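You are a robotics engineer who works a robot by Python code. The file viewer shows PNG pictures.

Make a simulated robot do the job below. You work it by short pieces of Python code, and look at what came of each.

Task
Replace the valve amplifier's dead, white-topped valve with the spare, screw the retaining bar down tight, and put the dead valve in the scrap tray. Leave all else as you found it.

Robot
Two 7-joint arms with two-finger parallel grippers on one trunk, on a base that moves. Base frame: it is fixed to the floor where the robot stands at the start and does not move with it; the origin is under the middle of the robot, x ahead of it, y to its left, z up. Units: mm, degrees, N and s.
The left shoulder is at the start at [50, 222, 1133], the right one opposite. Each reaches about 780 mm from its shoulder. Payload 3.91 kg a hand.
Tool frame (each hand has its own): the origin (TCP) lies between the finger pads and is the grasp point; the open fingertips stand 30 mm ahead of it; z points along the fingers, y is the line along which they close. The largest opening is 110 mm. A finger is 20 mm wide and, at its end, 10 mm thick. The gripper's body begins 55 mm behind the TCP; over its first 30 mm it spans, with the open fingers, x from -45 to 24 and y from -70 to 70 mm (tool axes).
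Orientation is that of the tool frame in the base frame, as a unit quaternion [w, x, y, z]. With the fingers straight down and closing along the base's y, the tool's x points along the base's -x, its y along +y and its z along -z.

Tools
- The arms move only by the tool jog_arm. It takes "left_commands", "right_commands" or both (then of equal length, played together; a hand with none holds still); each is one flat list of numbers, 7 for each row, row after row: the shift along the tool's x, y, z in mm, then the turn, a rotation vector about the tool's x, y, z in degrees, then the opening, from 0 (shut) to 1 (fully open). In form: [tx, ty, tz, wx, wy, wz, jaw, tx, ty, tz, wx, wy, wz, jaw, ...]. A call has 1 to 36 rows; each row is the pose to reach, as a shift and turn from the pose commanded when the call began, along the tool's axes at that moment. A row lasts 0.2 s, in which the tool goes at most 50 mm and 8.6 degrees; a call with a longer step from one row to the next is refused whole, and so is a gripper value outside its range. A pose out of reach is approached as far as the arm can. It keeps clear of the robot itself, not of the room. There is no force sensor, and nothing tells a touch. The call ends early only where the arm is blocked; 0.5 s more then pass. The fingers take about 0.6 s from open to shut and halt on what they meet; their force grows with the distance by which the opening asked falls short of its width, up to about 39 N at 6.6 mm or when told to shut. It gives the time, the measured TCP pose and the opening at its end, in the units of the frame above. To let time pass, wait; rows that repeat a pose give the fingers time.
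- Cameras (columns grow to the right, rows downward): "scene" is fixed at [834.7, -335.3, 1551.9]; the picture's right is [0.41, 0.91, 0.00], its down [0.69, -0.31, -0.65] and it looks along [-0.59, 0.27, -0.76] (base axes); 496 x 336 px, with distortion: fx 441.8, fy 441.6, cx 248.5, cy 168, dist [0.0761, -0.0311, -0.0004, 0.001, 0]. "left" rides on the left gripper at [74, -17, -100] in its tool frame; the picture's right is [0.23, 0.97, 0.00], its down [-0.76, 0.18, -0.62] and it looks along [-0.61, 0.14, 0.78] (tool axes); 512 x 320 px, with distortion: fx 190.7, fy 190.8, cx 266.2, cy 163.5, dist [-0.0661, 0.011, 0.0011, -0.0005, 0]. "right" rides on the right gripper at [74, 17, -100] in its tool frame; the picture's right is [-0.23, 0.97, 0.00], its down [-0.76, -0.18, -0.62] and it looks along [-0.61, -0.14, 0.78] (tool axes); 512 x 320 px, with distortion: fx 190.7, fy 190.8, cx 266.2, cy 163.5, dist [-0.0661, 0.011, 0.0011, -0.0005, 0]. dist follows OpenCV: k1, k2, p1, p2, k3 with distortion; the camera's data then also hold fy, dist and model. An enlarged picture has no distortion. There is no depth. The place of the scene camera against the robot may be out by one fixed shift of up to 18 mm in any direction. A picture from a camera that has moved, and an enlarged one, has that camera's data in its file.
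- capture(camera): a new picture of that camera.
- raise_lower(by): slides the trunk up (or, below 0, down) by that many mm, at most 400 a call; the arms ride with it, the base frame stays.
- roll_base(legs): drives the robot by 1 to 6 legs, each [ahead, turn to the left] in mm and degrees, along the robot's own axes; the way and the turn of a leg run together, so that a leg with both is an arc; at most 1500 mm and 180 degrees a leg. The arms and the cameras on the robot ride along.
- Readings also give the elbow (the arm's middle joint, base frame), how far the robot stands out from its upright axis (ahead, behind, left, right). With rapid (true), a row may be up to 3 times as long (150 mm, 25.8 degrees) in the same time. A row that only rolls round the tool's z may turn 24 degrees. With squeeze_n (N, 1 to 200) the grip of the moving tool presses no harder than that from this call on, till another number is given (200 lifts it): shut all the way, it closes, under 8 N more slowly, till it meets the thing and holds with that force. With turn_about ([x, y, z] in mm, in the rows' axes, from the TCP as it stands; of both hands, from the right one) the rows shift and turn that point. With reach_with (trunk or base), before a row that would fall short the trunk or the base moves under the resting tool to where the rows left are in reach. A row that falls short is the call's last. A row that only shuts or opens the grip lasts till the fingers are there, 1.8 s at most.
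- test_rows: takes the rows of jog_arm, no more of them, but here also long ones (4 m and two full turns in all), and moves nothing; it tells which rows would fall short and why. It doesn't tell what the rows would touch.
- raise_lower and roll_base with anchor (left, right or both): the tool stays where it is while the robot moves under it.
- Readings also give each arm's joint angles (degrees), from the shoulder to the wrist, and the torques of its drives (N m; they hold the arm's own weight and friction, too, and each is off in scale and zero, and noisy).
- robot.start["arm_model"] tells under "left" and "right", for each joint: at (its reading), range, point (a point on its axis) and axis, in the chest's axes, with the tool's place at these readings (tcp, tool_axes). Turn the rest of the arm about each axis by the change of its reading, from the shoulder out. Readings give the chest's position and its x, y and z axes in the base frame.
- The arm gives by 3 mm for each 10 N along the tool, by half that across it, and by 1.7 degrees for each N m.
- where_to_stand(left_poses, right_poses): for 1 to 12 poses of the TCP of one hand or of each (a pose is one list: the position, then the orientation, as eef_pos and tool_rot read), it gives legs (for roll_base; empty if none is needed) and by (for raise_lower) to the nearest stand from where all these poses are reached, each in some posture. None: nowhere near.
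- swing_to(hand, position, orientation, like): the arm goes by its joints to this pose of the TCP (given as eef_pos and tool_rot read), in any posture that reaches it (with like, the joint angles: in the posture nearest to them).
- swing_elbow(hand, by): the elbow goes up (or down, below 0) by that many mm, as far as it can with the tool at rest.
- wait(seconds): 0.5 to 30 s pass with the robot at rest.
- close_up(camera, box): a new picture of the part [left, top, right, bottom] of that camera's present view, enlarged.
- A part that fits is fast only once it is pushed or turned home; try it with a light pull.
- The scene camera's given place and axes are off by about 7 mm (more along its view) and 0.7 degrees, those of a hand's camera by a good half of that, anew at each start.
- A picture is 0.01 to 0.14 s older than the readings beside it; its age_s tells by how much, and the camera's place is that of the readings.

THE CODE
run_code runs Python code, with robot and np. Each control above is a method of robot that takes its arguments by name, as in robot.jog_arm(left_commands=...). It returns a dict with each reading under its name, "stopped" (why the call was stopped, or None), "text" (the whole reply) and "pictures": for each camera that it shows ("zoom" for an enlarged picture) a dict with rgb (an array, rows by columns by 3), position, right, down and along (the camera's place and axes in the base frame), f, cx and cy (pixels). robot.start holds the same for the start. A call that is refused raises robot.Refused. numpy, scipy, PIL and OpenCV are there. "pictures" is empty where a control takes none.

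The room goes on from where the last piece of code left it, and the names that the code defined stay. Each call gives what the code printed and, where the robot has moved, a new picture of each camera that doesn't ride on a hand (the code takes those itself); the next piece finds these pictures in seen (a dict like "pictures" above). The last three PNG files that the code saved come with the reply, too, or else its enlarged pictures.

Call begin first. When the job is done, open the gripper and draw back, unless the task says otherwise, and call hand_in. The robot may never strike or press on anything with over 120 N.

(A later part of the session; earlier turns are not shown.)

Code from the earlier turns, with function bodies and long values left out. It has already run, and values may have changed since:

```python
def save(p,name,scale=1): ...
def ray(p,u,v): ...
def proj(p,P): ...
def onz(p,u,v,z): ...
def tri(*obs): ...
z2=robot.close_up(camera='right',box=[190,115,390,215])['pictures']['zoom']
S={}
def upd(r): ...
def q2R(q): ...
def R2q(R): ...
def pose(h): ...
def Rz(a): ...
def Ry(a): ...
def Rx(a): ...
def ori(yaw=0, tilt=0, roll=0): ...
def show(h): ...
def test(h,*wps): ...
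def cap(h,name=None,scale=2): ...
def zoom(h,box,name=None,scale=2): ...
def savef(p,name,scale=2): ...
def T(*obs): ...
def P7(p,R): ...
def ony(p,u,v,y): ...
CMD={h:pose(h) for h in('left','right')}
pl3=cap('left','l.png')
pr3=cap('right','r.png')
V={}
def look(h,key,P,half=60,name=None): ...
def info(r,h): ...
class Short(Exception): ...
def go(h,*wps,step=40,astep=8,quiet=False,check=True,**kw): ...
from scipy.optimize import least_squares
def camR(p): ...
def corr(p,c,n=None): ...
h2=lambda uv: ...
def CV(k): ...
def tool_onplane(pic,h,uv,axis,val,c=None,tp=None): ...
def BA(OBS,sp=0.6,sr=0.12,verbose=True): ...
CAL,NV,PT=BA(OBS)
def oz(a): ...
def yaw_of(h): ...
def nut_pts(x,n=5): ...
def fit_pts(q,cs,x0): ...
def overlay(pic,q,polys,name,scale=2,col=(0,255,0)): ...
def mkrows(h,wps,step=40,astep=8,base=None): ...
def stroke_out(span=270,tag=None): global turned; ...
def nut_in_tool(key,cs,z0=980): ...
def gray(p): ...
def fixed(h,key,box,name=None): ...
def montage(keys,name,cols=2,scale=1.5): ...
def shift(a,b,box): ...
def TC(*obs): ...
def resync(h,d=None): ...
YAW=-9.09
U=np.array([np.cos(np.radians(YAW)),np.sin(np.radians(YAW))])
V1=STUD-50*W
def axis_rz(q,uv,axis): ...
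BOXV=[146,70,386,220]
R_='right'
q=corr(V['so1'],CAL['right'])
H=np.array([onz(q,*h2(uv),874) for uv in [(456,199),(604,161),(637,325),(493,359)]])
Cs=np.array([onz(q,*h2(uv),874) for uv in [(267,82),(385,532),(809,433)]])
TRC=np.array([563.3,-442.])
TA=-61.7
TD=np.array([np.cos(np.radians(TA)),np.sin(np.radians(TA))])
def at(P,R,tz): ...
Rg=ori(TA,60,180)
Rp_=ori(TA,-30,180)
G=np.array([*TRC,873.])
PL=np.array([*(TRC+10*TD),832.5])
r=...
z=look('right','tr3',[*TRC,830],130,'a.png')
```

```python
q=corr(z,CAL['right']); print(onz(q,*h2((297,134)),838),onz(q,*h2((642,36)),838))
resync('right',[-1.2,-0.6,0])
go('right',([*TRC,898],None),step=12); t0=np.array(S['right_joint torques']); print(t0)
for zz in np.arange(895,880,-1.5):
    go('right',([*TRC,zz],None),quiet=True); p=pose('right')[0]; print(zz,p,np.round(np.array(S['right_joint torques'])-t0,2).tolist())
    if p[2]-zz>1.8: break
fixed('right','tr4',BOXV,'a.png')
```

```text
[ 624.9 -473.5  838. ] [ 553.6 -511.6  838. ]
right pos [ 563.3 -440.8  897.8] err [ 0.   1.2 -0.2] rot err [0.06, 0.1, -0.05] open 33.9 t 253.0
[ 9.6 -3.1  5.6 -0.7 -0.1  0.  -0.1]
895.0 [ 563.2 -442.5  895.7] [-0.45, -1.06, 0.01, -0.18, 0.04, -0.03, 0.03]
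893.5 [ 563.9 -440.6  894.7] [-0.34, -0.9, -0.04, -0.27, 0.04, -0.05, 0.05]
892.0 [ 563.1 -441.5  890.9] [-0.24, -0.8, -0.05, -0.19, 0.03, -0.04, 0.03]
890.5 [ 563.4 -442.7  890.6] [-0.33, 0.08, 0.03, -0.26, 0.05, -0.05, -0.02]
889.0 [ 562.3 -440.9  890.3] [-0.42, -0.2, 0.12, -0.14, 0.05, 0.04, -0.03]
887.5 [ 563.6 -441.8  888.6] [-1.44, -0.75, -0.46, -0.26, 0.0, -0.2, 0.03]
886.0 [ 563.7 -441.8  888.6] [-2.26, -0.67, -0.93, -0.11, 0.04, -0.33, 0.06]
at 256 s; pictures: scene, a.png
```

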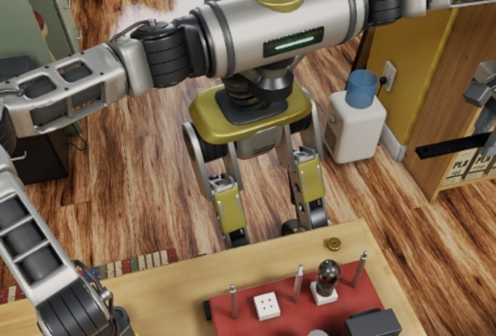

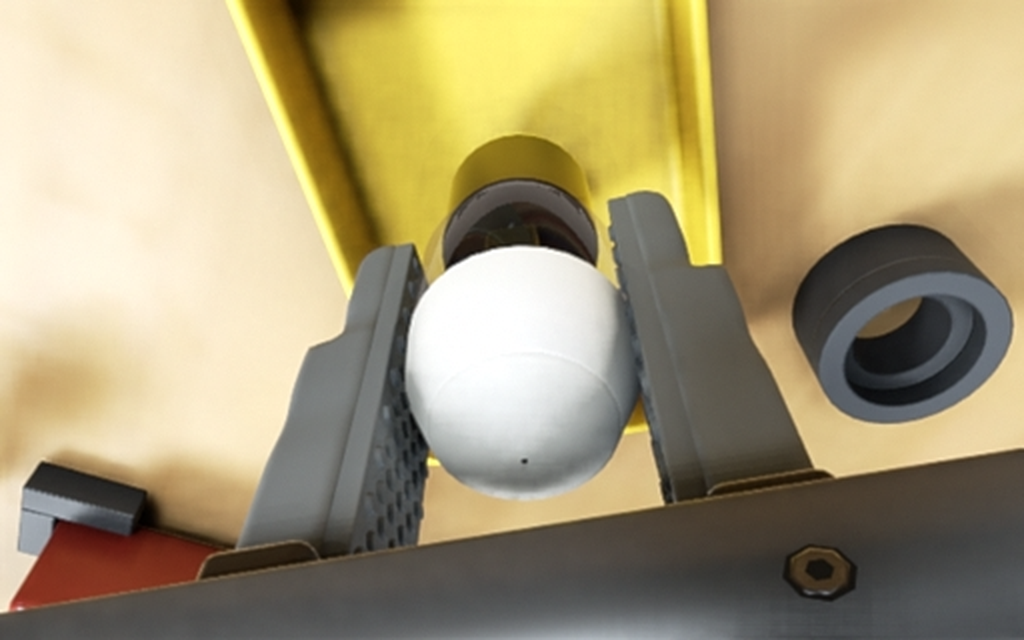

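```python
go('right',([*TRC,888.0],None)); print(np.round(np.array(S['right_joint torques'])-t0,2).tolist())
go('right',(None,None,0.28),(None,None,0.31),(None,None,0.34),(None,None,0.38),(None,None,0.45),(None,None,0.55),(None,None,0.55))
upd(robot.wait(seconds=1))
fixed('right','tr5',BOXV,'a.png')
```

```text
right pos [ 563.7 -441.7  888.6] err [0.4 0.3 0.6] rot err [0.16, 0.04, 0.11] open 33.9 t 256.8
[-0.43, 0.12, -0.41, 0.32, 0.07, -0.02, 0.05]
right pos [ 563.9 -441.7  888.3] err [0.6 0.3 0.3] rot err [0.06, 0.1, 0.11] open 60.9 t 259.4
at 260 s; pictures: scene, a.png
```

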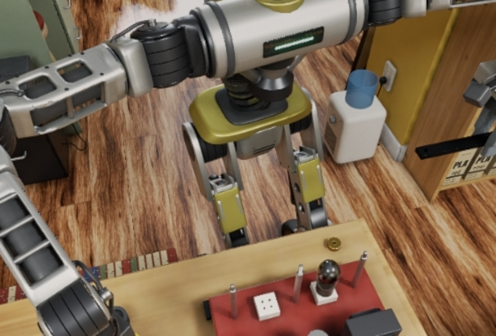

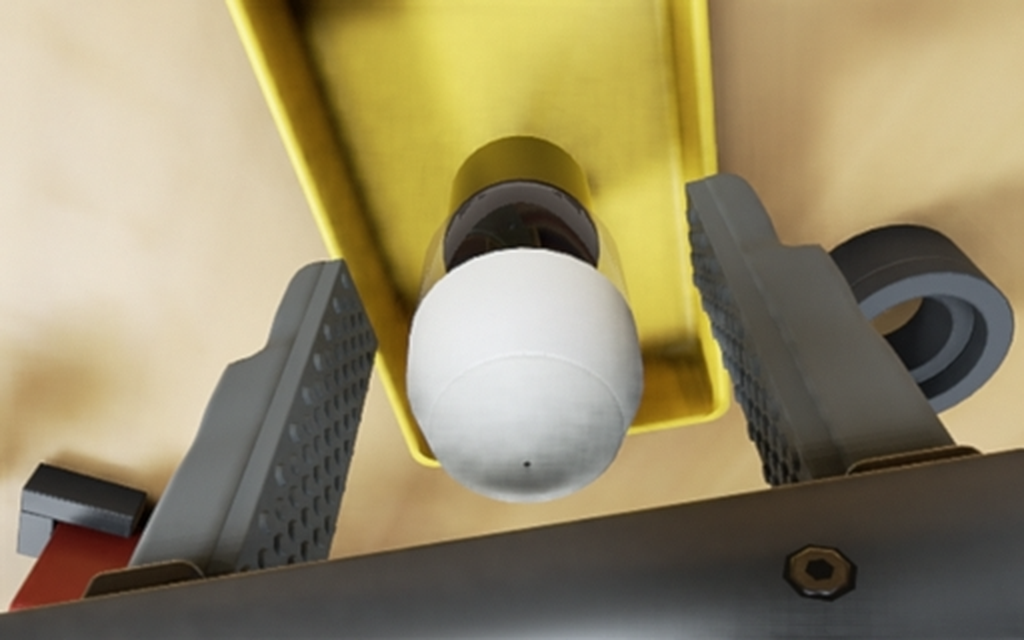

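```python
G=np.array([*TRC,874.])
def arc(P,tilts,tz=17): return [(at(P,ori(TA,t,180),tz),ori(TA,t,180)) for t in tilts]
r=go('right',*arc(G,[0,6,12,18,24,30,36,42])); info(r,'right'); print(S['right_joint torques'])
save(cap('right'),'a.png',2)
zoom('scene',[0,170,265,336],'b.png')
```

```text
right pos [ 557.3 -431.4  888.2] err [-0.6  0.6  1.6] rot err [0.03, -0.33, 0.06] open 60.9 t 262.5
['right_joint angles: [101.4, 71.9, -124.0, 118.1, -137.8, 85.3, 118.3]', 'right_elbow: [300.7, -499.8, 1138.6]', "right joints allow a turn about the tool's z of: [60.0, -290.0]", 'trunk travel left (down, up): [-370.0, 113.0]']
[8.41, -2.13, 4.94, 0.24, -0.59, 0.46, -0.03]
at 262 s; pictures: scene, a.png, b.png
```

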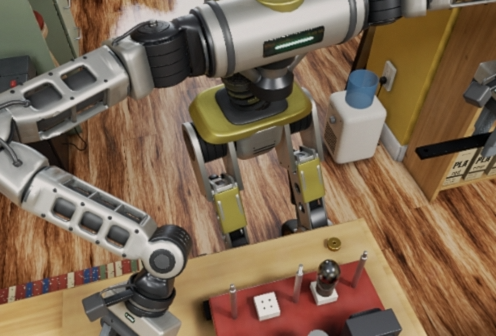

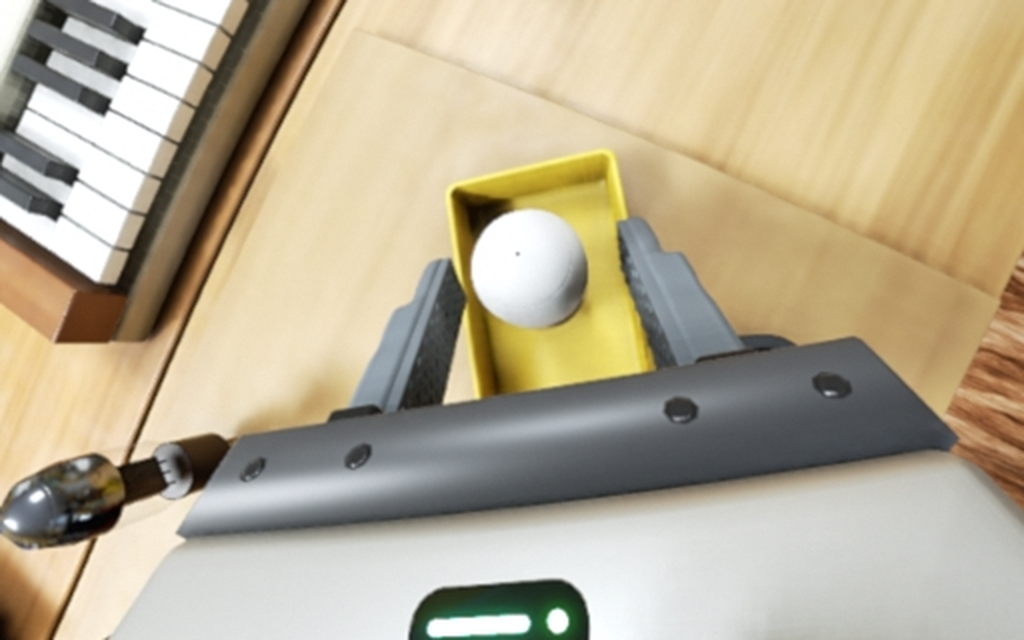

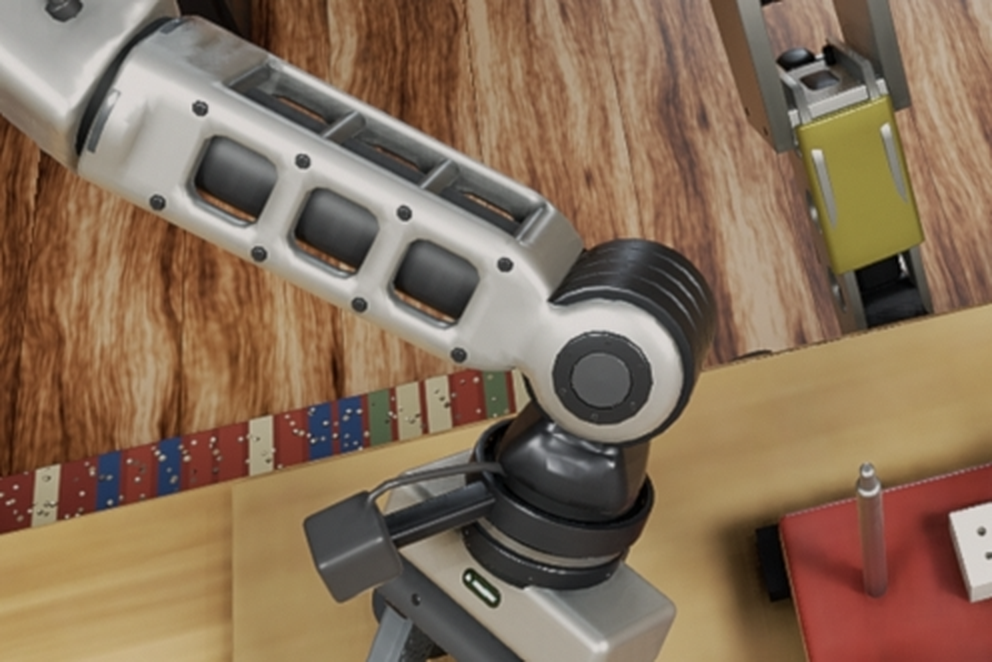

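```python
r=go('right',*arc(G,[47,52,56])); info(r,'right'); print(S['right_joint torques'])
z=fixed('right','tr6',BOXV,'a.png')
q=corr(z,CAL['right']); print('apex predicted',proj(q,[*TRC,910.3])*2+.5)
```

```text
right pos [ 556.3 -428.9  883.2] err [-0.3  0.7 -0.3] rot err [-0.01, 0.01, -0.03] open 60.9 t 263.5
['right_joint angles: [96.3, 66.5, -127.2, 119.8, -151.7, 94.4, 128.6]', 'right_elbow: [325.6, -488.6, 1131.2]', "right joints allow a turn about the tool's z of: [50.0, -310.0]", 'trunk travel left (down, up): [-370.0, 113.0]']
[9.4, -0.55, 4.46, 0.55, -0.5, 0.63, -0.1]
apex predicted [[478.5 185.7]]
at 263 s; pictures: scene, a.png
```

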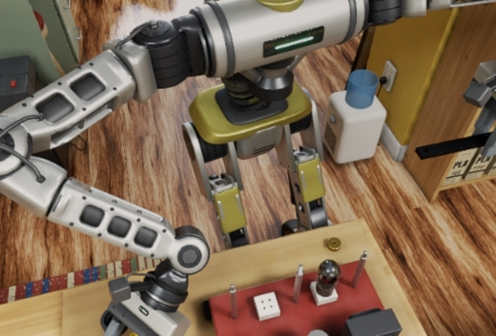

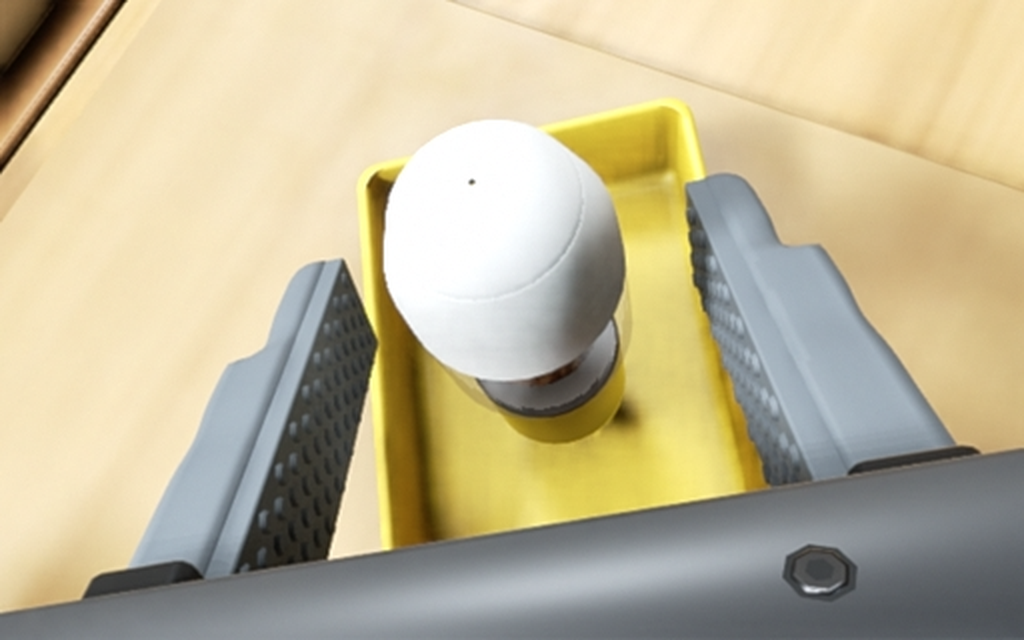

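```python
p,R=CMD['right']; go('right',(p+R@[0,-0.6,0],None),quiet=True)
go('right',(None,None,0.45),(None,None,0.38),(None,None,0.33),(None,None,0.28),(None,None,0.0),(None,None,0.0),squeeze_n=15)
fixed('right','tr7',BOXV)
go('right',*arc(G+[0,0,5],[56]),*arc(G+[0,0,20],[56]),*arc(G+[0,0,45],[56]))
fixed('right','tr8',BOXV); print(S['right_opening'],shift('tr7','tr8',(215,75,280,170)))
TRC2=np.array([562.5,-441.4]); PL=np.array([*(TRC2+10*TD),832.])
r=go('right',*arc(G+[0,0,45],list(np.linspace(56,-34,14)[1:]))); info(r,'right')
go('right',*arc(PL+[0,0,60],[-34]),*arc(PL+[0,0,40],[-34]))
z=fixed('right','tr9',[106,20,426,220],'a.png'); print(shift('tr7','tr8',(215,75,280,170)))
```

```text
right pos [ 558.6 -428.5  883.9] err [1.5 0.8 0.4] rot err [0.02, 0.17, 0.08] open 33.7 t 266.2
right pos [ 555.4 -430.5  928.8] err [-1.2 -0.9  0.3] rot err [0.14, 0.16, -0.18] open 33.7 t 267.3
33.7 (np.float32(-0.08), np.float32(-0.1), 0.99)
right pos [ 567.6 -448.9  934.3] err [-0.2  1.5  1.2] rot err [0.26, -0.03, -0.01] open 33.7 t 270.3
['right_joint angles: [94.2, 63.8, -106.7, 55.9, -53.9, 101.3, 53.2]', 'right_elbow: [339.1, -481.9, 1139.9]', "right joints allow a turn about the tool's z of: [120.0, -230.0]", 'trunk travel left (down, up): [-370.0, 113.0]']
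right pos [ 572.4 -458.9  884.5] err [ 0.7 -0.3 -1.6] rot err [0.17, 0.03, 0.02] open 33.7 t 271.2
(np.float32(-0.08), np.float32(-0.1), 0.99)
at 271 s; pictures: scene, a.png
```

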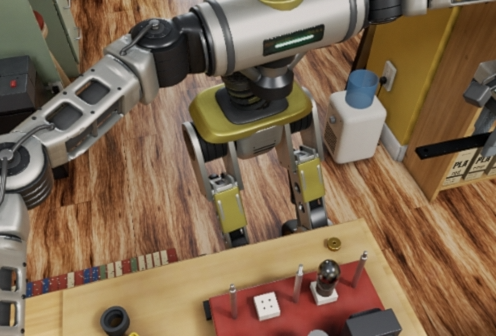

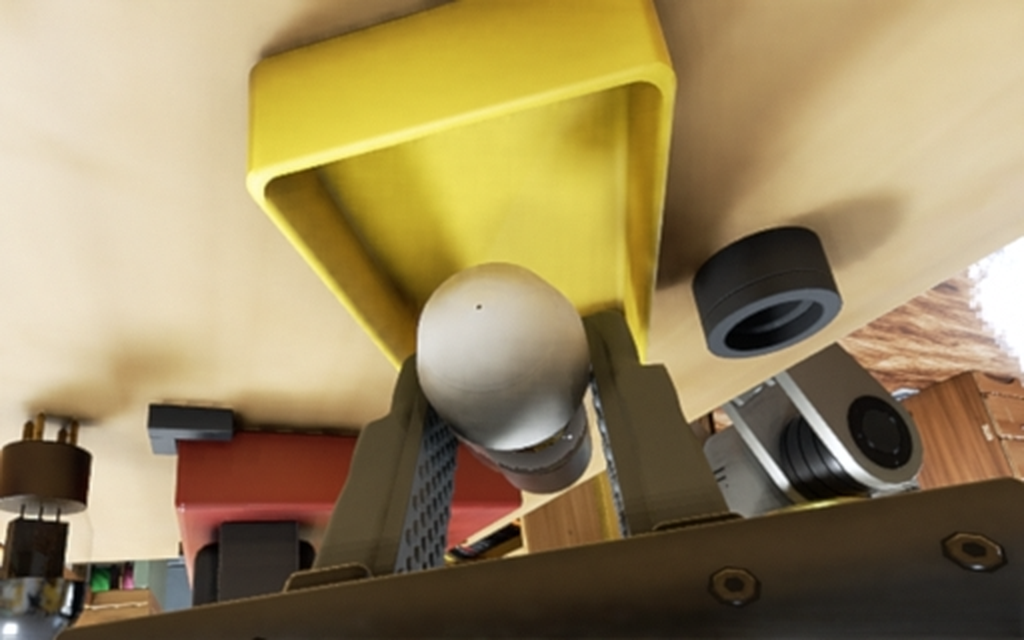

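```python
q=corr(z,CAL['right'])
Cc=onz(q,*h2((243,178)),838); Dd=onz(q,*h2((678,70)),838); print(Cc,Dd)
p,R=pose('right'); Gp=p+17*R[:,2]
print('end wall outer along', ((Cc+Dd)[:2]/2-Gp[:2])@TD,'across',((Cc+Dd)[:2]/2-Gp[:2])@[-TD[1],TD[0]])
print('apex',onz(q,*h2((479,306)),Gp[2]), tool_onplane(z,'right',(479,306),1,0))
look('right','s5',[724,-295,835],32,'a.png')
```

```text
[ 625.3 -469.3  838. ] [ 550.9 -506.7  838. ]
end wall outer along 42.61154565722763 across 0.0005485626506616985
apex [ 584.1 -479.1  870.4] [28.9  0.  -5.9]
at 271 s; pictures: a.png
```

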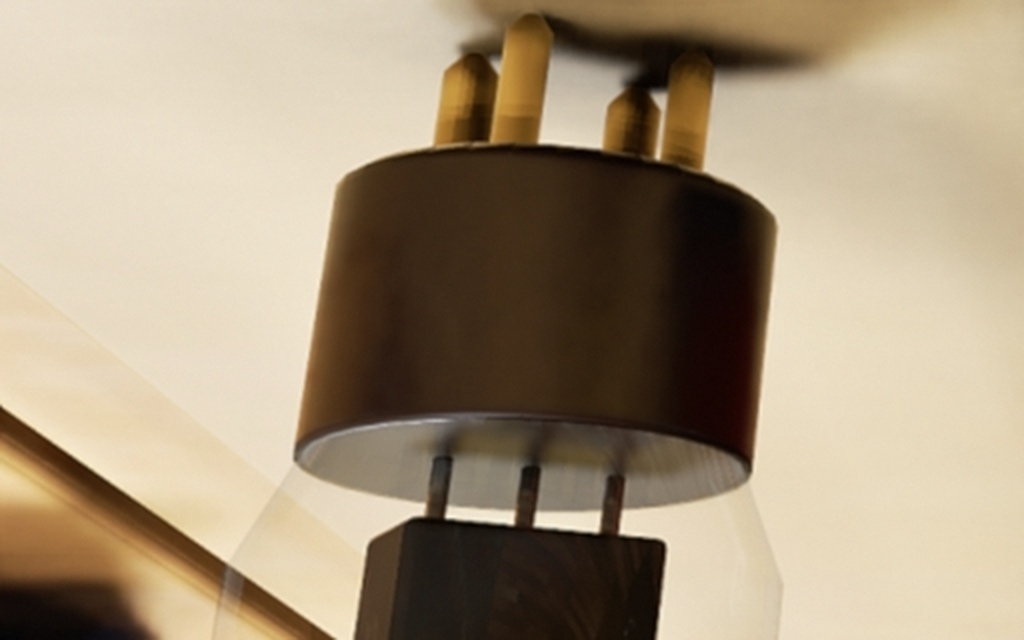

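```python
PL=np.array([*(TRC2+7*TD),832.])
go('right',*arc(PL+[0,0,25],[-34]),*arc(PL+[0,0,15],[-34])); t0=np.array(S['right_joint torques'])
fixed('right','tr10',[106,20,426,220],'a.png')
for dz in (10,6,4,2.5,1,-0.5,-2,-3.5):
    go('right',*arc(PL+[0,0,dz],[-34]),quiet=True); e=pose('right')[0]-CMD['right'][0]; dt=np.array(S['right_joint torques'])-t0
    print(dz,e,np.round(dt,2).tolist())
    if dt[0]<-1.3: break
fixed('right','tr11',[106,20,426,220],'b.png')
```

```text
right pos [ 568.8 -456.2  860.7] err [-1.5 -0.3 -0.4] rot err [0.05, -0.03, 0.13] open 33.7 t 272.0
10 [-0.6  1.7 -0.6] [-0.25, -0.51, 0.09, -0.48, 0.07, 0.0, -0.05]
6 [-0.5  1.2  1.3] [-0.15, -0.32, -0.08, -0.31, 0.01, 0.02, -0.03]
4 [-2.1  2.4  0. ] [-0.41, -0.56, 0.08, -0.69, 0.09, 0.07, -0.06]
2.5 [-1.8  1.1  0.8] [-0.38, -0.38, -0.02, -0.61, 0.09, 0.06, -0.07]
1 [ 0.1 -0.2  0.6] [-0.45, -0.41, -0.11, -0.32, 0.01, 0.06, -0.04]
-0.5 [ 0.2 -0.1  2. ] [-2.18, -0.91, -0.58, -0.39, -0.1, -0.33, -0.08]
at 275 s; pictures: scene, a.png, b.png
```

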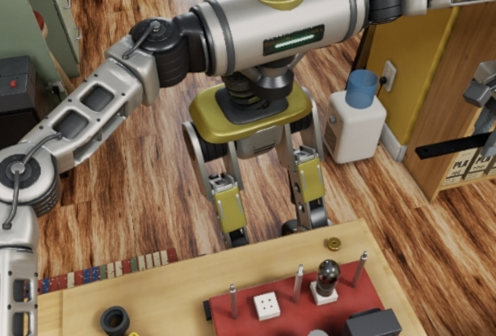

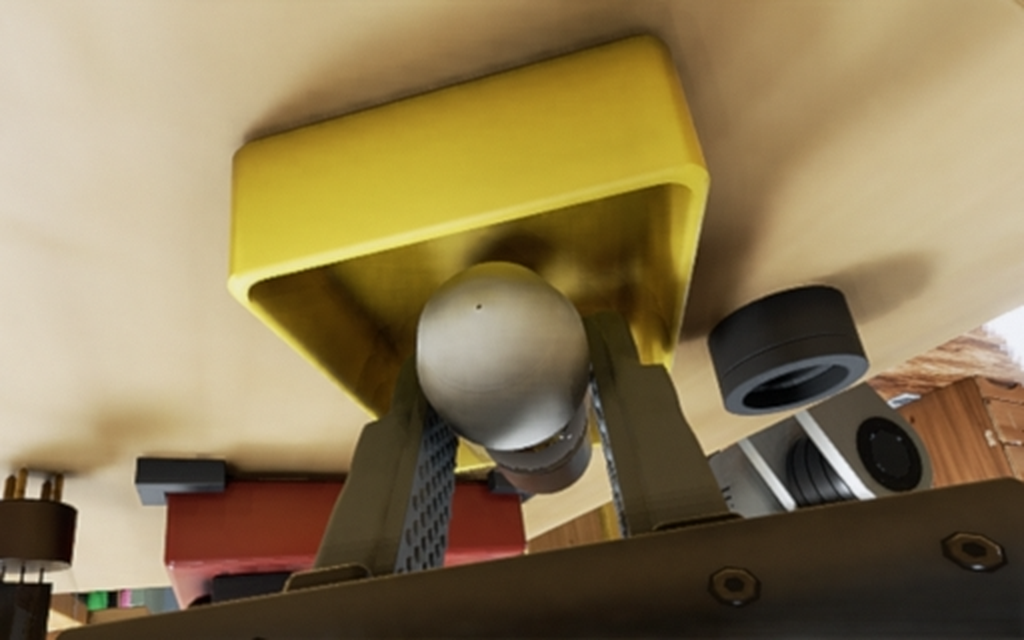

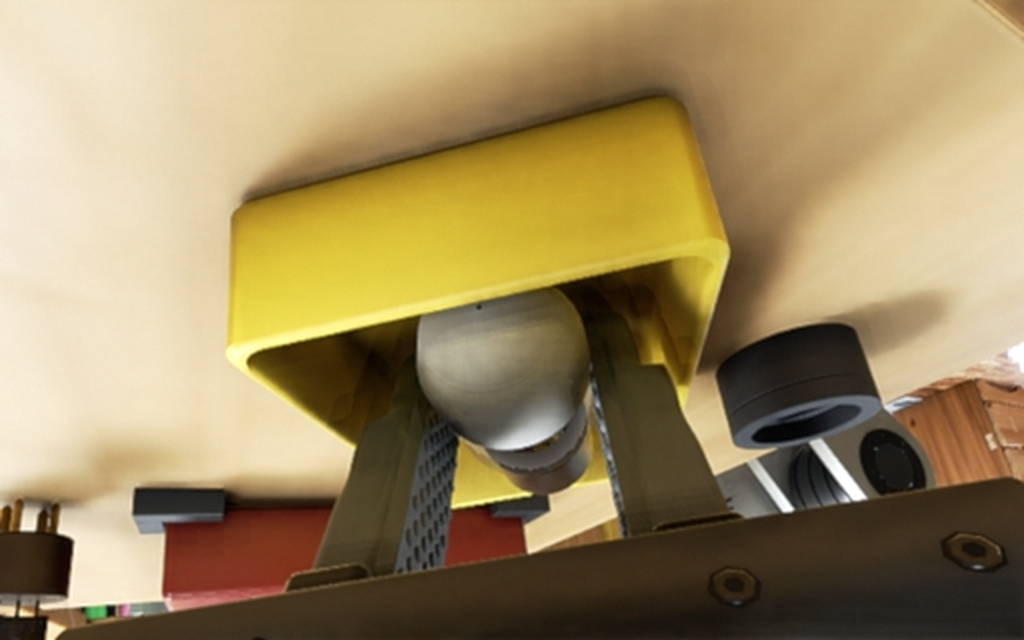

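```python
go('right',*arc(PL+[0,0,1.2],[-34]),quiet=True)
look('right','s6',[724,-295,835],32,'a.png')
go('right',(None,None,0.28),(None,None,0.33),(None,None,0.37),(None,None,0.38),(None,None,0.38))
upd(robot.wait(seconds=1))
go('right',*arc(PL+[0,0,15],[-34]),*arc(PL+[0,0,50],[-34]),step=10)
go('right',*arc(PL+[0,0,100],[-25]),([*TRC,990],oz(TA-180),0.55))
look('right','tr12',[*TRC,830],100,'b.png')
```

```text
right pos [ 569.6 -454.6  848.6] err [-0.7  1.3  1.3] rot err [-0.13, -0.05, 0.05] open 41.7 t 277.2
right pos [ 569.4 -453.8  897.1] err [-0.9  2.1  1. ] rot err [-0.2, 0.12, -0.0] open 41.7 t 280.0
right pos [ 563.1 -441.7  991.3] err [-0.2  0.3  1.3] rot err [-0.27, -0.24, -0.15] open 60.9 t 281.6
at 282 s; pictures: scene, a.png, b.png
```

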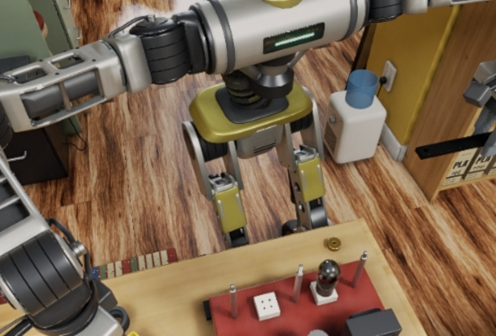

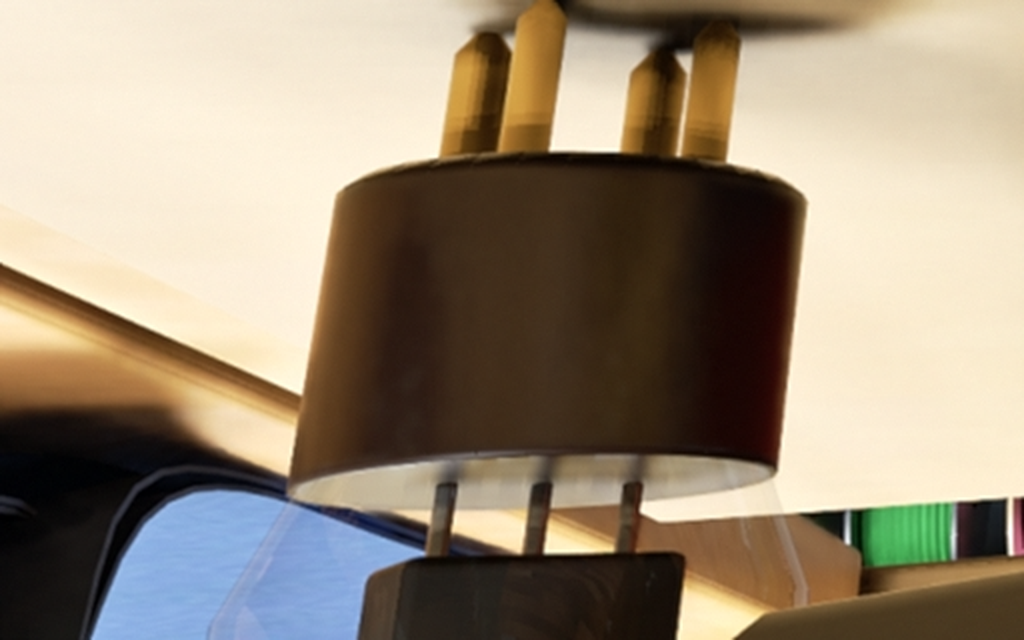

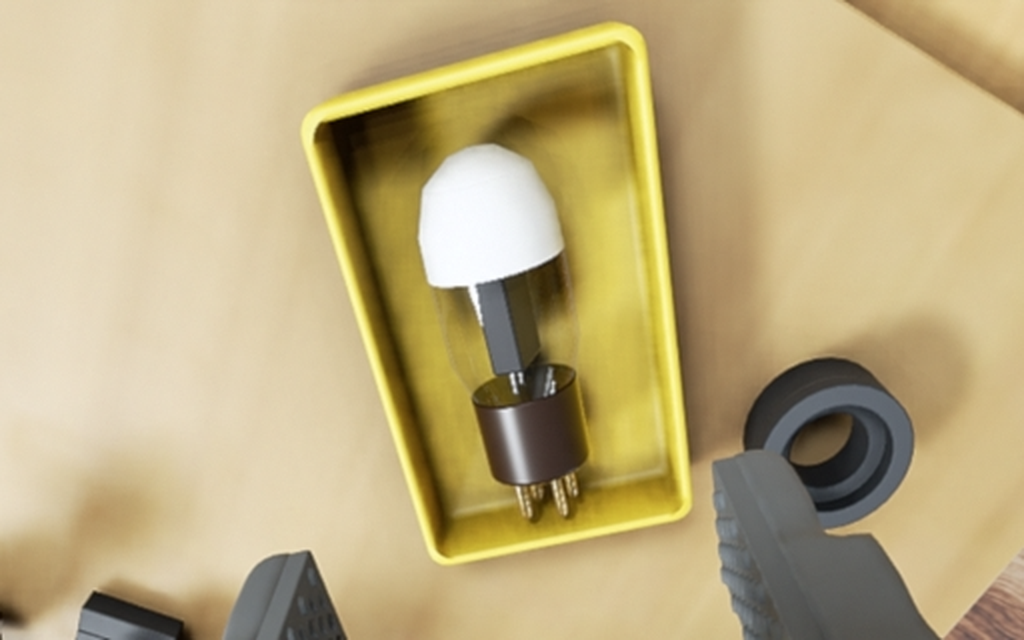

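```python
PINS=np.array([[5.6,-5.97],[-5.6,-5.97],[5.6,5.97],[-5.6,5.97]])  # along key, across
def pins_w(c,th,z):
    k=np.array([np.cos(np.radians(th)),np.sin(np.radians(th))]); w=np.array([-k[1],k[0]])
    return np.array([[*(c+a*k+b*w),z] for a,b in PINS])
for key,tips in [('s5',[(474,52),(532,12),(637,85),(695,50)]),('s6',[(487,31),(548,-3),(664,47),(720,19)])]:
    q=corr(V[key],CAL['right'])
    def f(x): return np.ravel(proj(q,pins_w(x[:2],x[2],x[3]))-np.array([h2(t) for t in tips]))
    s=least_squares(f,[724,-295,65,812]); print(key,np.round(s.x,2).tolist(),np.round(s.fun,1))
# axis from silhouettes of the bulb in the views from above
def axis_fit(obs,x0=(724,-295,17.5)):
    def f(x):
        r=[]
        for key,uv in obs:
            o,d=ray(CV(key),*h2(uv)); n=np.array([-d[1],d[0]])/np.linalg.norm(d[:2]); r.append(abs((x[:2]-o[:2])@n)-x[2])
        return r
    s=least_squares(f,x0); return s.x,s.fun
x,e=axis_fit([('s1',(441,390)),('s1',(600,385)),('s2',(354,385)),('s2',(629,365)),('s3',(420,410)),('s3',(674,410)),('s4',(422,385)),('s4',(671,385))]); print(np.round(x,2).tolist(),e)
SP=x[:2]; d=PT['sdot'][:2]-SP; print('dot dir',np.degrees(np.arctan2(d[1],d[0])),np.linalg.norm(d))
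```

```text
s5 [719.07, -298.96, 49.43, 814.68] [ 0.2 -0.  -0.  -0.  -0.3  0.7  0.1 -0.6]
s6 [718.47, -297.62, 49.56, 814.0] [ 0.9 -0.7 -0.8  0.3 -0.8  0.8  0.8 -0.4]
[720.61, -295.83, 17.31] [-0.   1.2 -1.9 -0.1  0.5 -0.2  0.1  0.3]
dot dir 52.03105908992985 15.211039412061858
at 282 s; pictures: none, as the robot has not moved
```

```python
KEY=49.7; A_I=YAW-90; A_G=A_I-(180+YAW-KEY); print(A_G)
SP=np.array([720.3,-296.2])
r=go('right',([640,-380,1010],oz(A_G)),([*SP,1000],None),step=30); info(r,'right')
r=go('right',([*SP,950],None),step=20)
z=fixed('right','sp1',[176,70,356,182.5],'a.png')
```

```text
-220.3
right pos [ 719.4 -294.5 1001. ] err [-0.9  1.7  1. ] rot err [-0.11, 0.04, -0.2] open 60.9 t 283.7
['right_joint angles: [101.5, 34.9, -101.8, 55.9, -79.4, 91.2, 60.8]', 'right_elbow: [440.7, -373.6, 1181.2]', "right joints allow a turn about the tool's z of: [110.0, -230.0]", 'trunk travel left (down, up): [-377.0, 106.0]']
right pos [ 718.4 -297.7  949.8] err [-1.9 -1.5 -0.2] rot err [-0.11, 0.04, -0.2] open 60.9 t 284.7
at 285 s; pictures: scene, a.png
```

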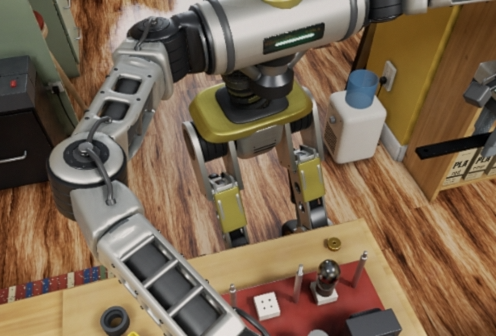

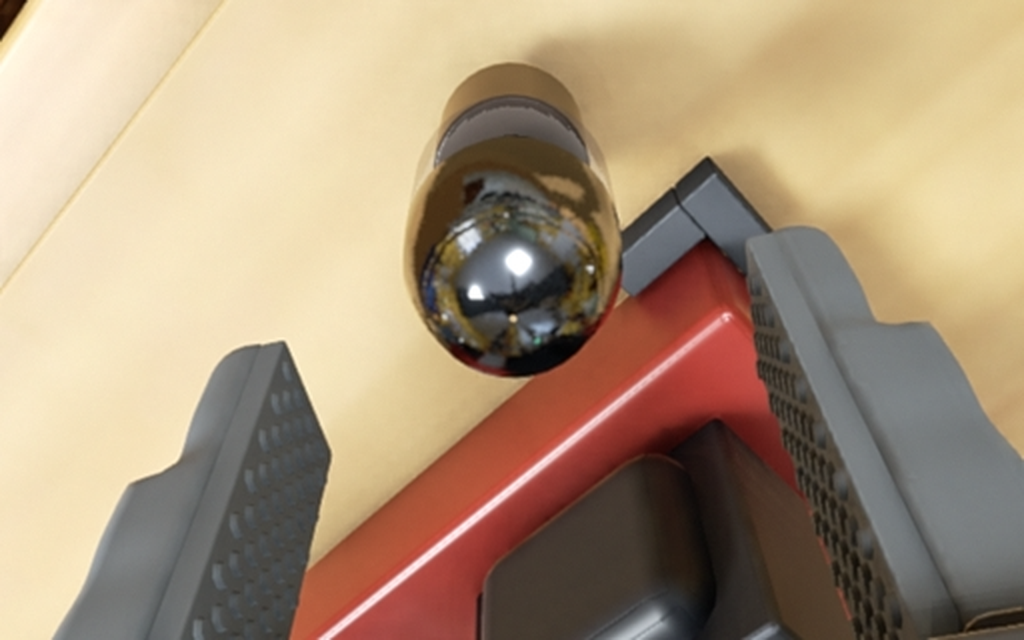

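```python
print(tool_onplane(z,'right',(513,318),2,41.8))
go('right',([*SP,910],None),([*SP,886],None),step=12); print(S['right_joint torques'])
z=fixed('right','sp2',BOXV,'a.png')
```

```text
[-1.1 -2.4 41.8]
right pos [ 720.  -296.6  887. ] err [-0.3 -0.4  1. ] rot err [-0.15, -0.07, -0.2] open 60.9 t 286.4
[16.13, 0.52, 4.52, -0.74, 0.0, 0.01, -0.01]
at 286 s; pictures: scene, a.png
```

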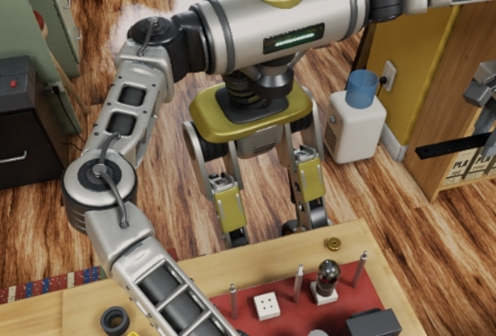

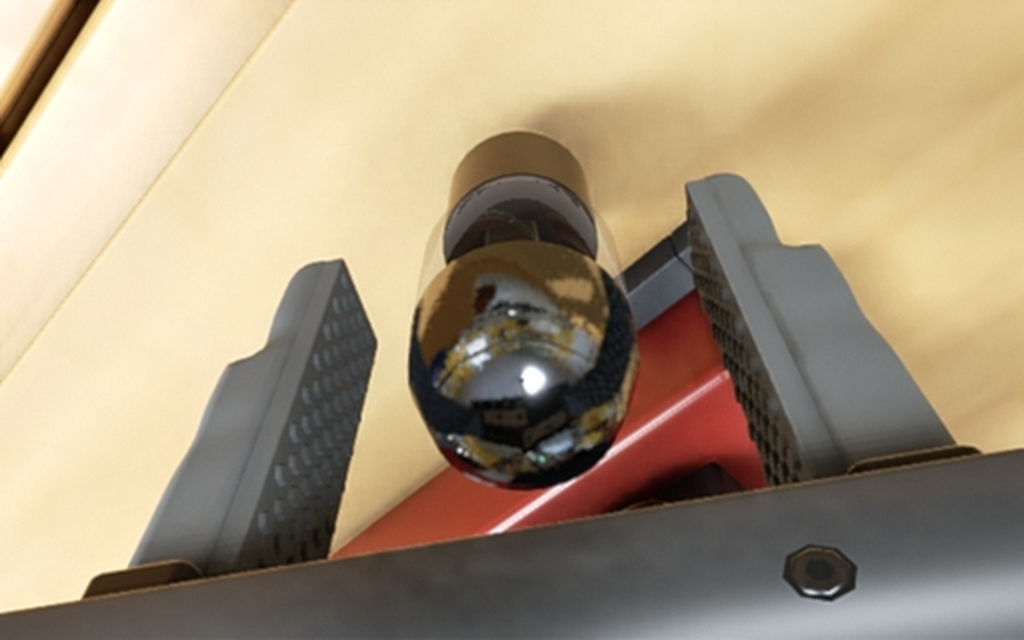

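```python
go('right',([*SP,885],None))
fixed('right','sp3',BOXV)
go('right',(None,None,0.45),(None,None,0.39),(None,None,0.35),(None,None,0.32),(None,None,0.28),(None,None,0.0),(None,None,0.0),squeeze_n=20)
fixed('right','sp4',BOXV)
go('right',([*SP,890],None),([*SP,905],None),step=5)
fixed('right','sp5',BOXV)
montage(['sp3','sp4','sp5','tr4'],'a.png')
print(shift('sp3','sp4',(225,60,295,110)),shift('sp4','sp5',(225,60,295,110)))
```

```text
right pos [ 720.3 -295.1  885.3] err [0.  1.1 0.3] rot err [-0.11, 0.04, -0.2] open 60.9 t 286.8
right pos [ 720.6 -295.1  885. ] err [0.3 1.1 0. ] rot err [-0.11, 0.04, -0.2] open 33.8 t 289.0
right pos [ 720.1 -295.8  903.4] err [-0.2  0.4 -1.6] rot err [-0.11, 0.04, -0.2] open 33.8 t 290.3
(np.float32(0.05), np.float32(1.0), 1.0) (np.float32(-0.45), np.float32(0.03), 0.95)
at 290 s; pictures: scene, a.png
```

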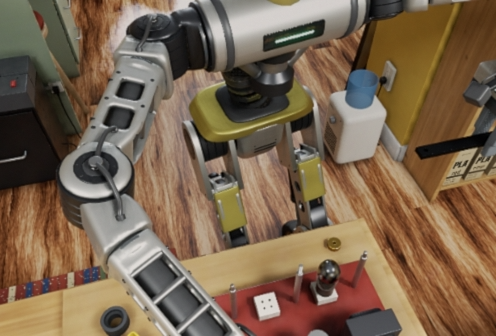

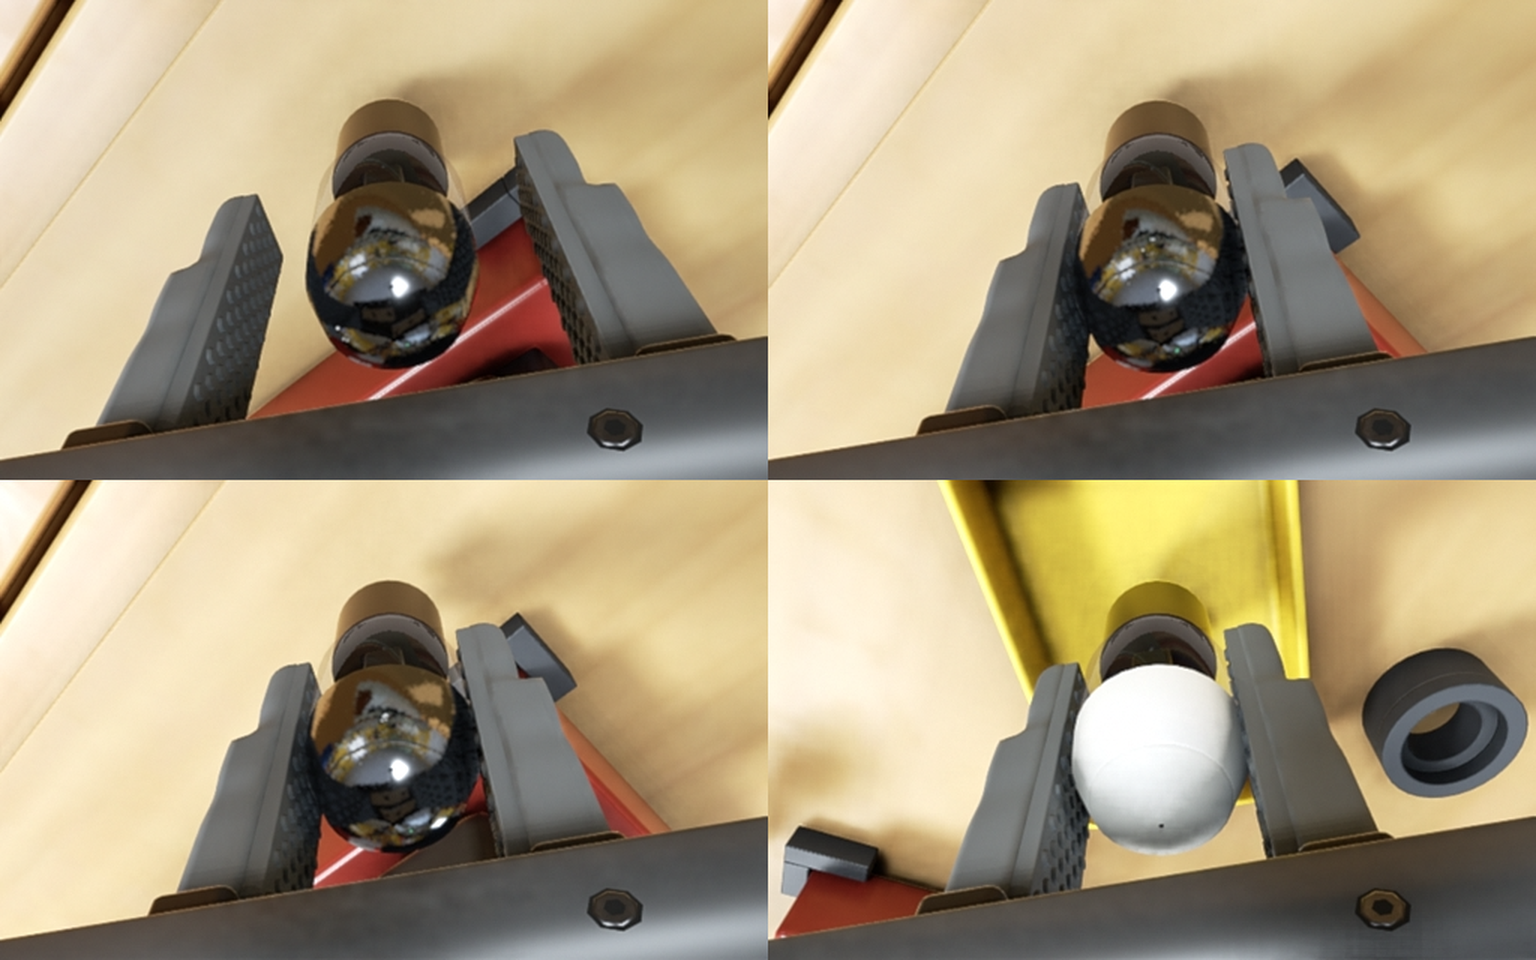

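```python
go('right',([*SP,960],None),([700,-300,1075],None),step=25)
r=go('right',([640,-250,1075],oz(-160)),([*V1,1075],oz(A_I)),step=25); info(r,'right')
go('right',([*V1,1020],None),([*V1,990],None),step=20)
go('right',([*V1,973],None),step=10)
fixed('right','in40',BOXV)
montage(['in40','vp40','vp16','vp20'],'a.png')
```

```text
right pos [ 700.7 -299.9 1074.9] err [ 0.7  0.1 -0.1] rot err [-0.11, 0.04, -0.2] open 33.8 t 292.3
right pos [ 562.2 -194.3 1076. ] err [ 0.1 -0.3  1. ] rot err [-0.07, 0.09, -0.08] open 33.8 t 296.0
['right_joint angles: [107.5, 47.0, -88.8, 104.2, -74.8, 100.6, -21.9]', 'right_elbow: [396.4, -423.8, 1208.2]', "right joints allow a turn about the tool's z of: [200.0, -150.0]", 'trunk travel left (down, up): [-382.0, 101.0]']
right pos [ 562.8 -193.6  990.1] err [0.7 0.4 0.1] rot err [-0.07, 0.09, -0.15] open 33.8 t 298.0
right pos [ 562.4 -193.6  973.2] err [0.3 0.4 0.2] rot err [-0.07, 0.09, -0.08] open 33.8 t 298.9
at 299 s; pictures: scene, a.png
```

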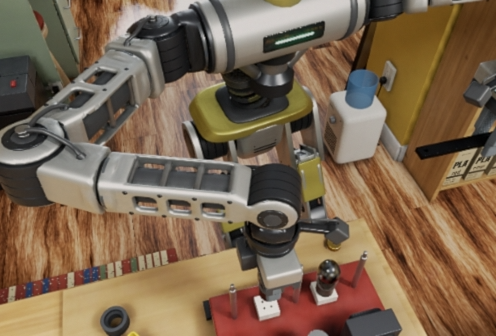

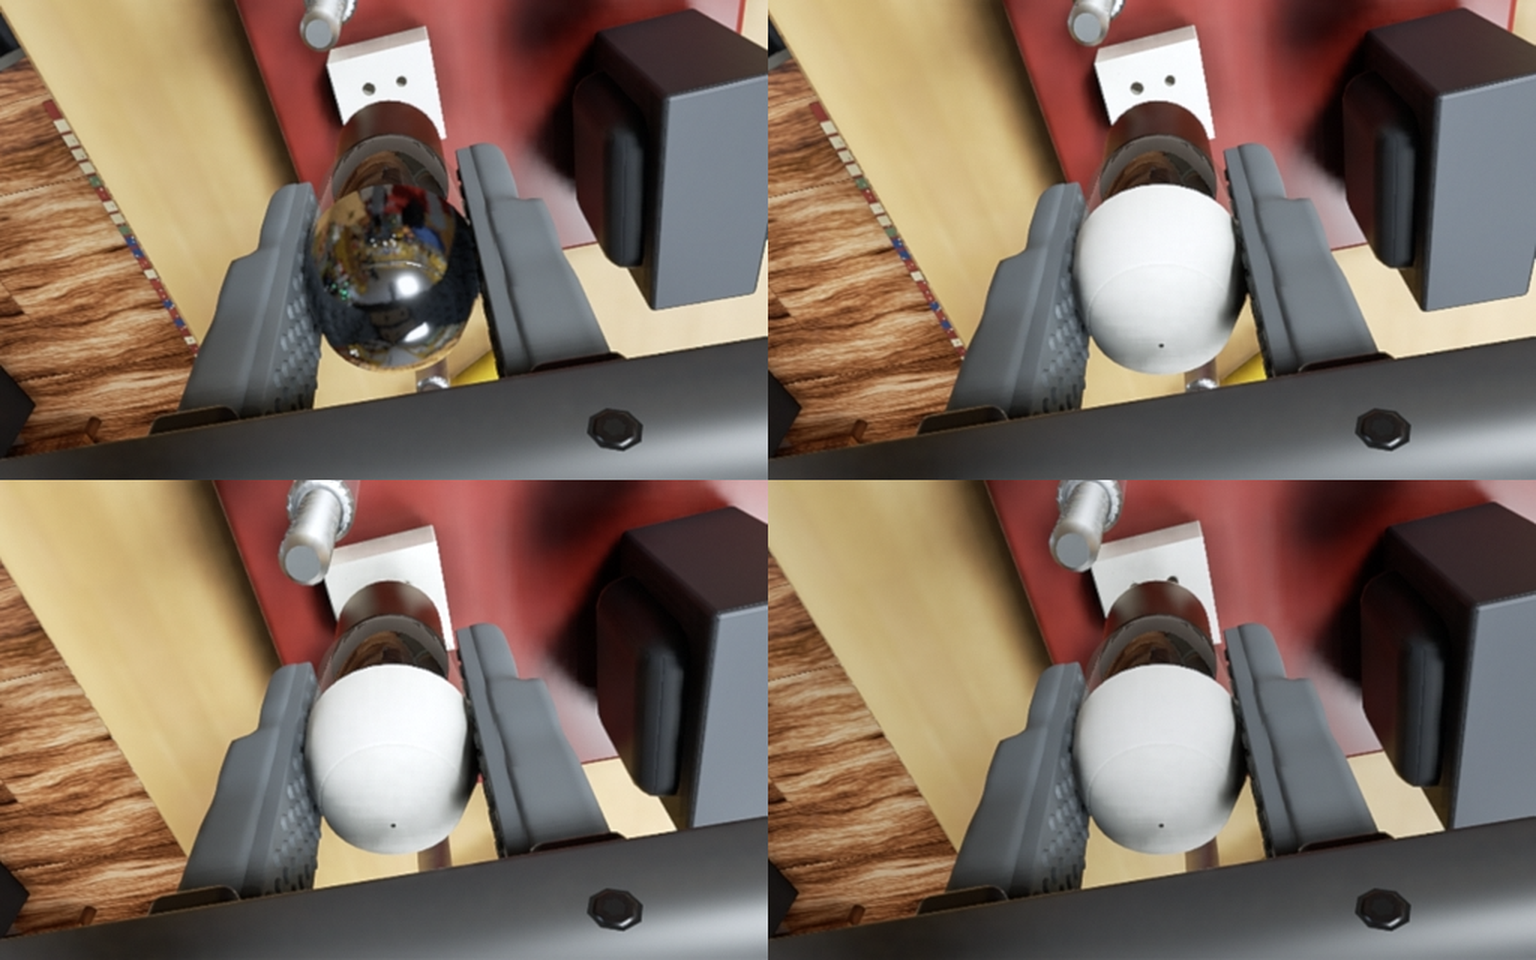

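```python
def sh(a,b,box): return [round(float(x),2) for x in shift(a,b,box)]
def cmp_ref(ref,cur):
    print(ref,'socket',sh(ref,cur,(255,20,305,62)),'stud',sh(ref,cur,(184,26,222,64)),'transformer',sh(ref,cur,(440,65,495,110)),'base',sh(ref,cur,(222,86,298,118)))
go('right',([*V1,958],None),([*V1,951.7],None),step=6); t0=np.array(S['right_joint torques']); print(t0)
fixed('right','in20',BOXV); cmp_ref('vp20','in20'); cmp_ref('vp16','vp20'); cmp_ref('vp13','vp16')
montage(['in20','vp20'],'a.png')
```

```text
right pos [ 562.9 -192.4  952. ] err [0.8 1.6 0.3] rot err [-0.07, 0.09, -0.08] open 33.8 t 300.2
[12.1 -0.1  5.8 -0.3 -0.  -0.1 -0. ]
vp20 socket [-1.66, -0.36, 0.99] stud [-1.57, -0.7, 0.92] transformer [-4.85, -1.04, 1.0] base [-0.15, 0.11, 0.98]
vp16 socket [-1.0, -2.94, 1.0] stud [1.08, -8.13, 0.98] transformer [-5.9, -5.46, 1.0] base [0.21, -0.27, 0.97]
vp13 socket [0.89, -0.75, 1.0] stud [4.26, -2.02, 0.98] transformer [-1.35, -1.81, 1.0] base [0.21, -0.28, 0.97]
at 300 s; pictures: scene, a.png
```

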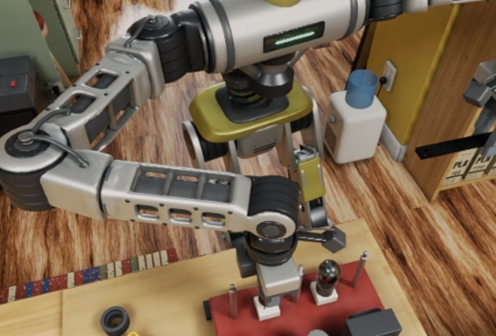

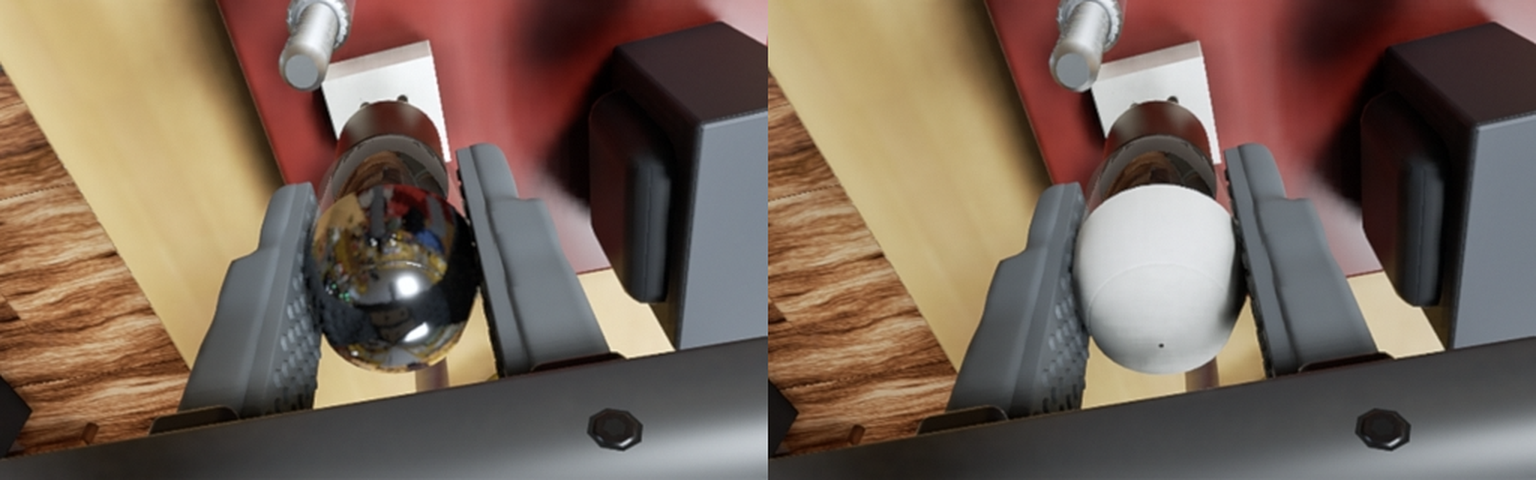

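```python
VI=V1-0.7*U
go('right',([*VI,951.2],None),quiet=True); fixed('right','in20b',BOXV); cmp_ref('vp20','in20b')
ks=[]
for zz in (949.5,948,946.5,945,943.5,942):
    go('right',([*VI,zz],None),quiet=True); p=pose('right')[0]; dt=np.array(S['right_joint torques'])-t0
    fixed('right','in_%g'%zz,BOXV); ks.append('in_%g'%zz)
    print(zz,p,np.round(dt,2).tolist(),'base',sh('in20',ks[-1],(222,86,298,118)))
    if dt[0]<-3.5: break
montage(ks,'a.png',3,1)
```

```text
vp20 socket [-0.62, 0.43, 0.99] stud [-0.1, 1.8, 0.94] transformer [-2.57, 0.39, 1.0] base [-0.04, -0.0, 1.0]
949.5 [ 562.4 -193.8  950.6] [-0.28, -0.72, -0.15, -0.36, 0.0, 0.05, -0.03] base [-0.06, 0.16, 0.99]
948 [ 562.8 -194.3  949.2] [-0.21, -0.65, -0.13, -0.42, 0.0, 0.03, -0.03] base [-0.12, 0.24, 0.97]
946.5 [ 562.  -193.   947.8] [-0.39, -0.81, -0.1, -0.54, 0.06, 0.06, -0.07] base [-0.05, 0.07, 0.98]
945 [ 561.9 -193.1  946.2] [-0.44, -0.42, -0.03, -0.38, -0.01, 0.05, -0.03] base [-0.14, 0.29, 0.95]
943.5 [ 562.7 -193.3  944.9] [-0.19, 0.05, -0.28, 0.48, 0.34, 0.07, -0.01] base [-0.15, 0.34, 0.94]
942 [ 562.3 -193.5  943. ] [-1.82, -1.17, -0.97, 0.42, 0.55, 0.02, -0.08] base [0.05, 0.43, 0.91]
at 304 s; pictures: scene, a.png
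```

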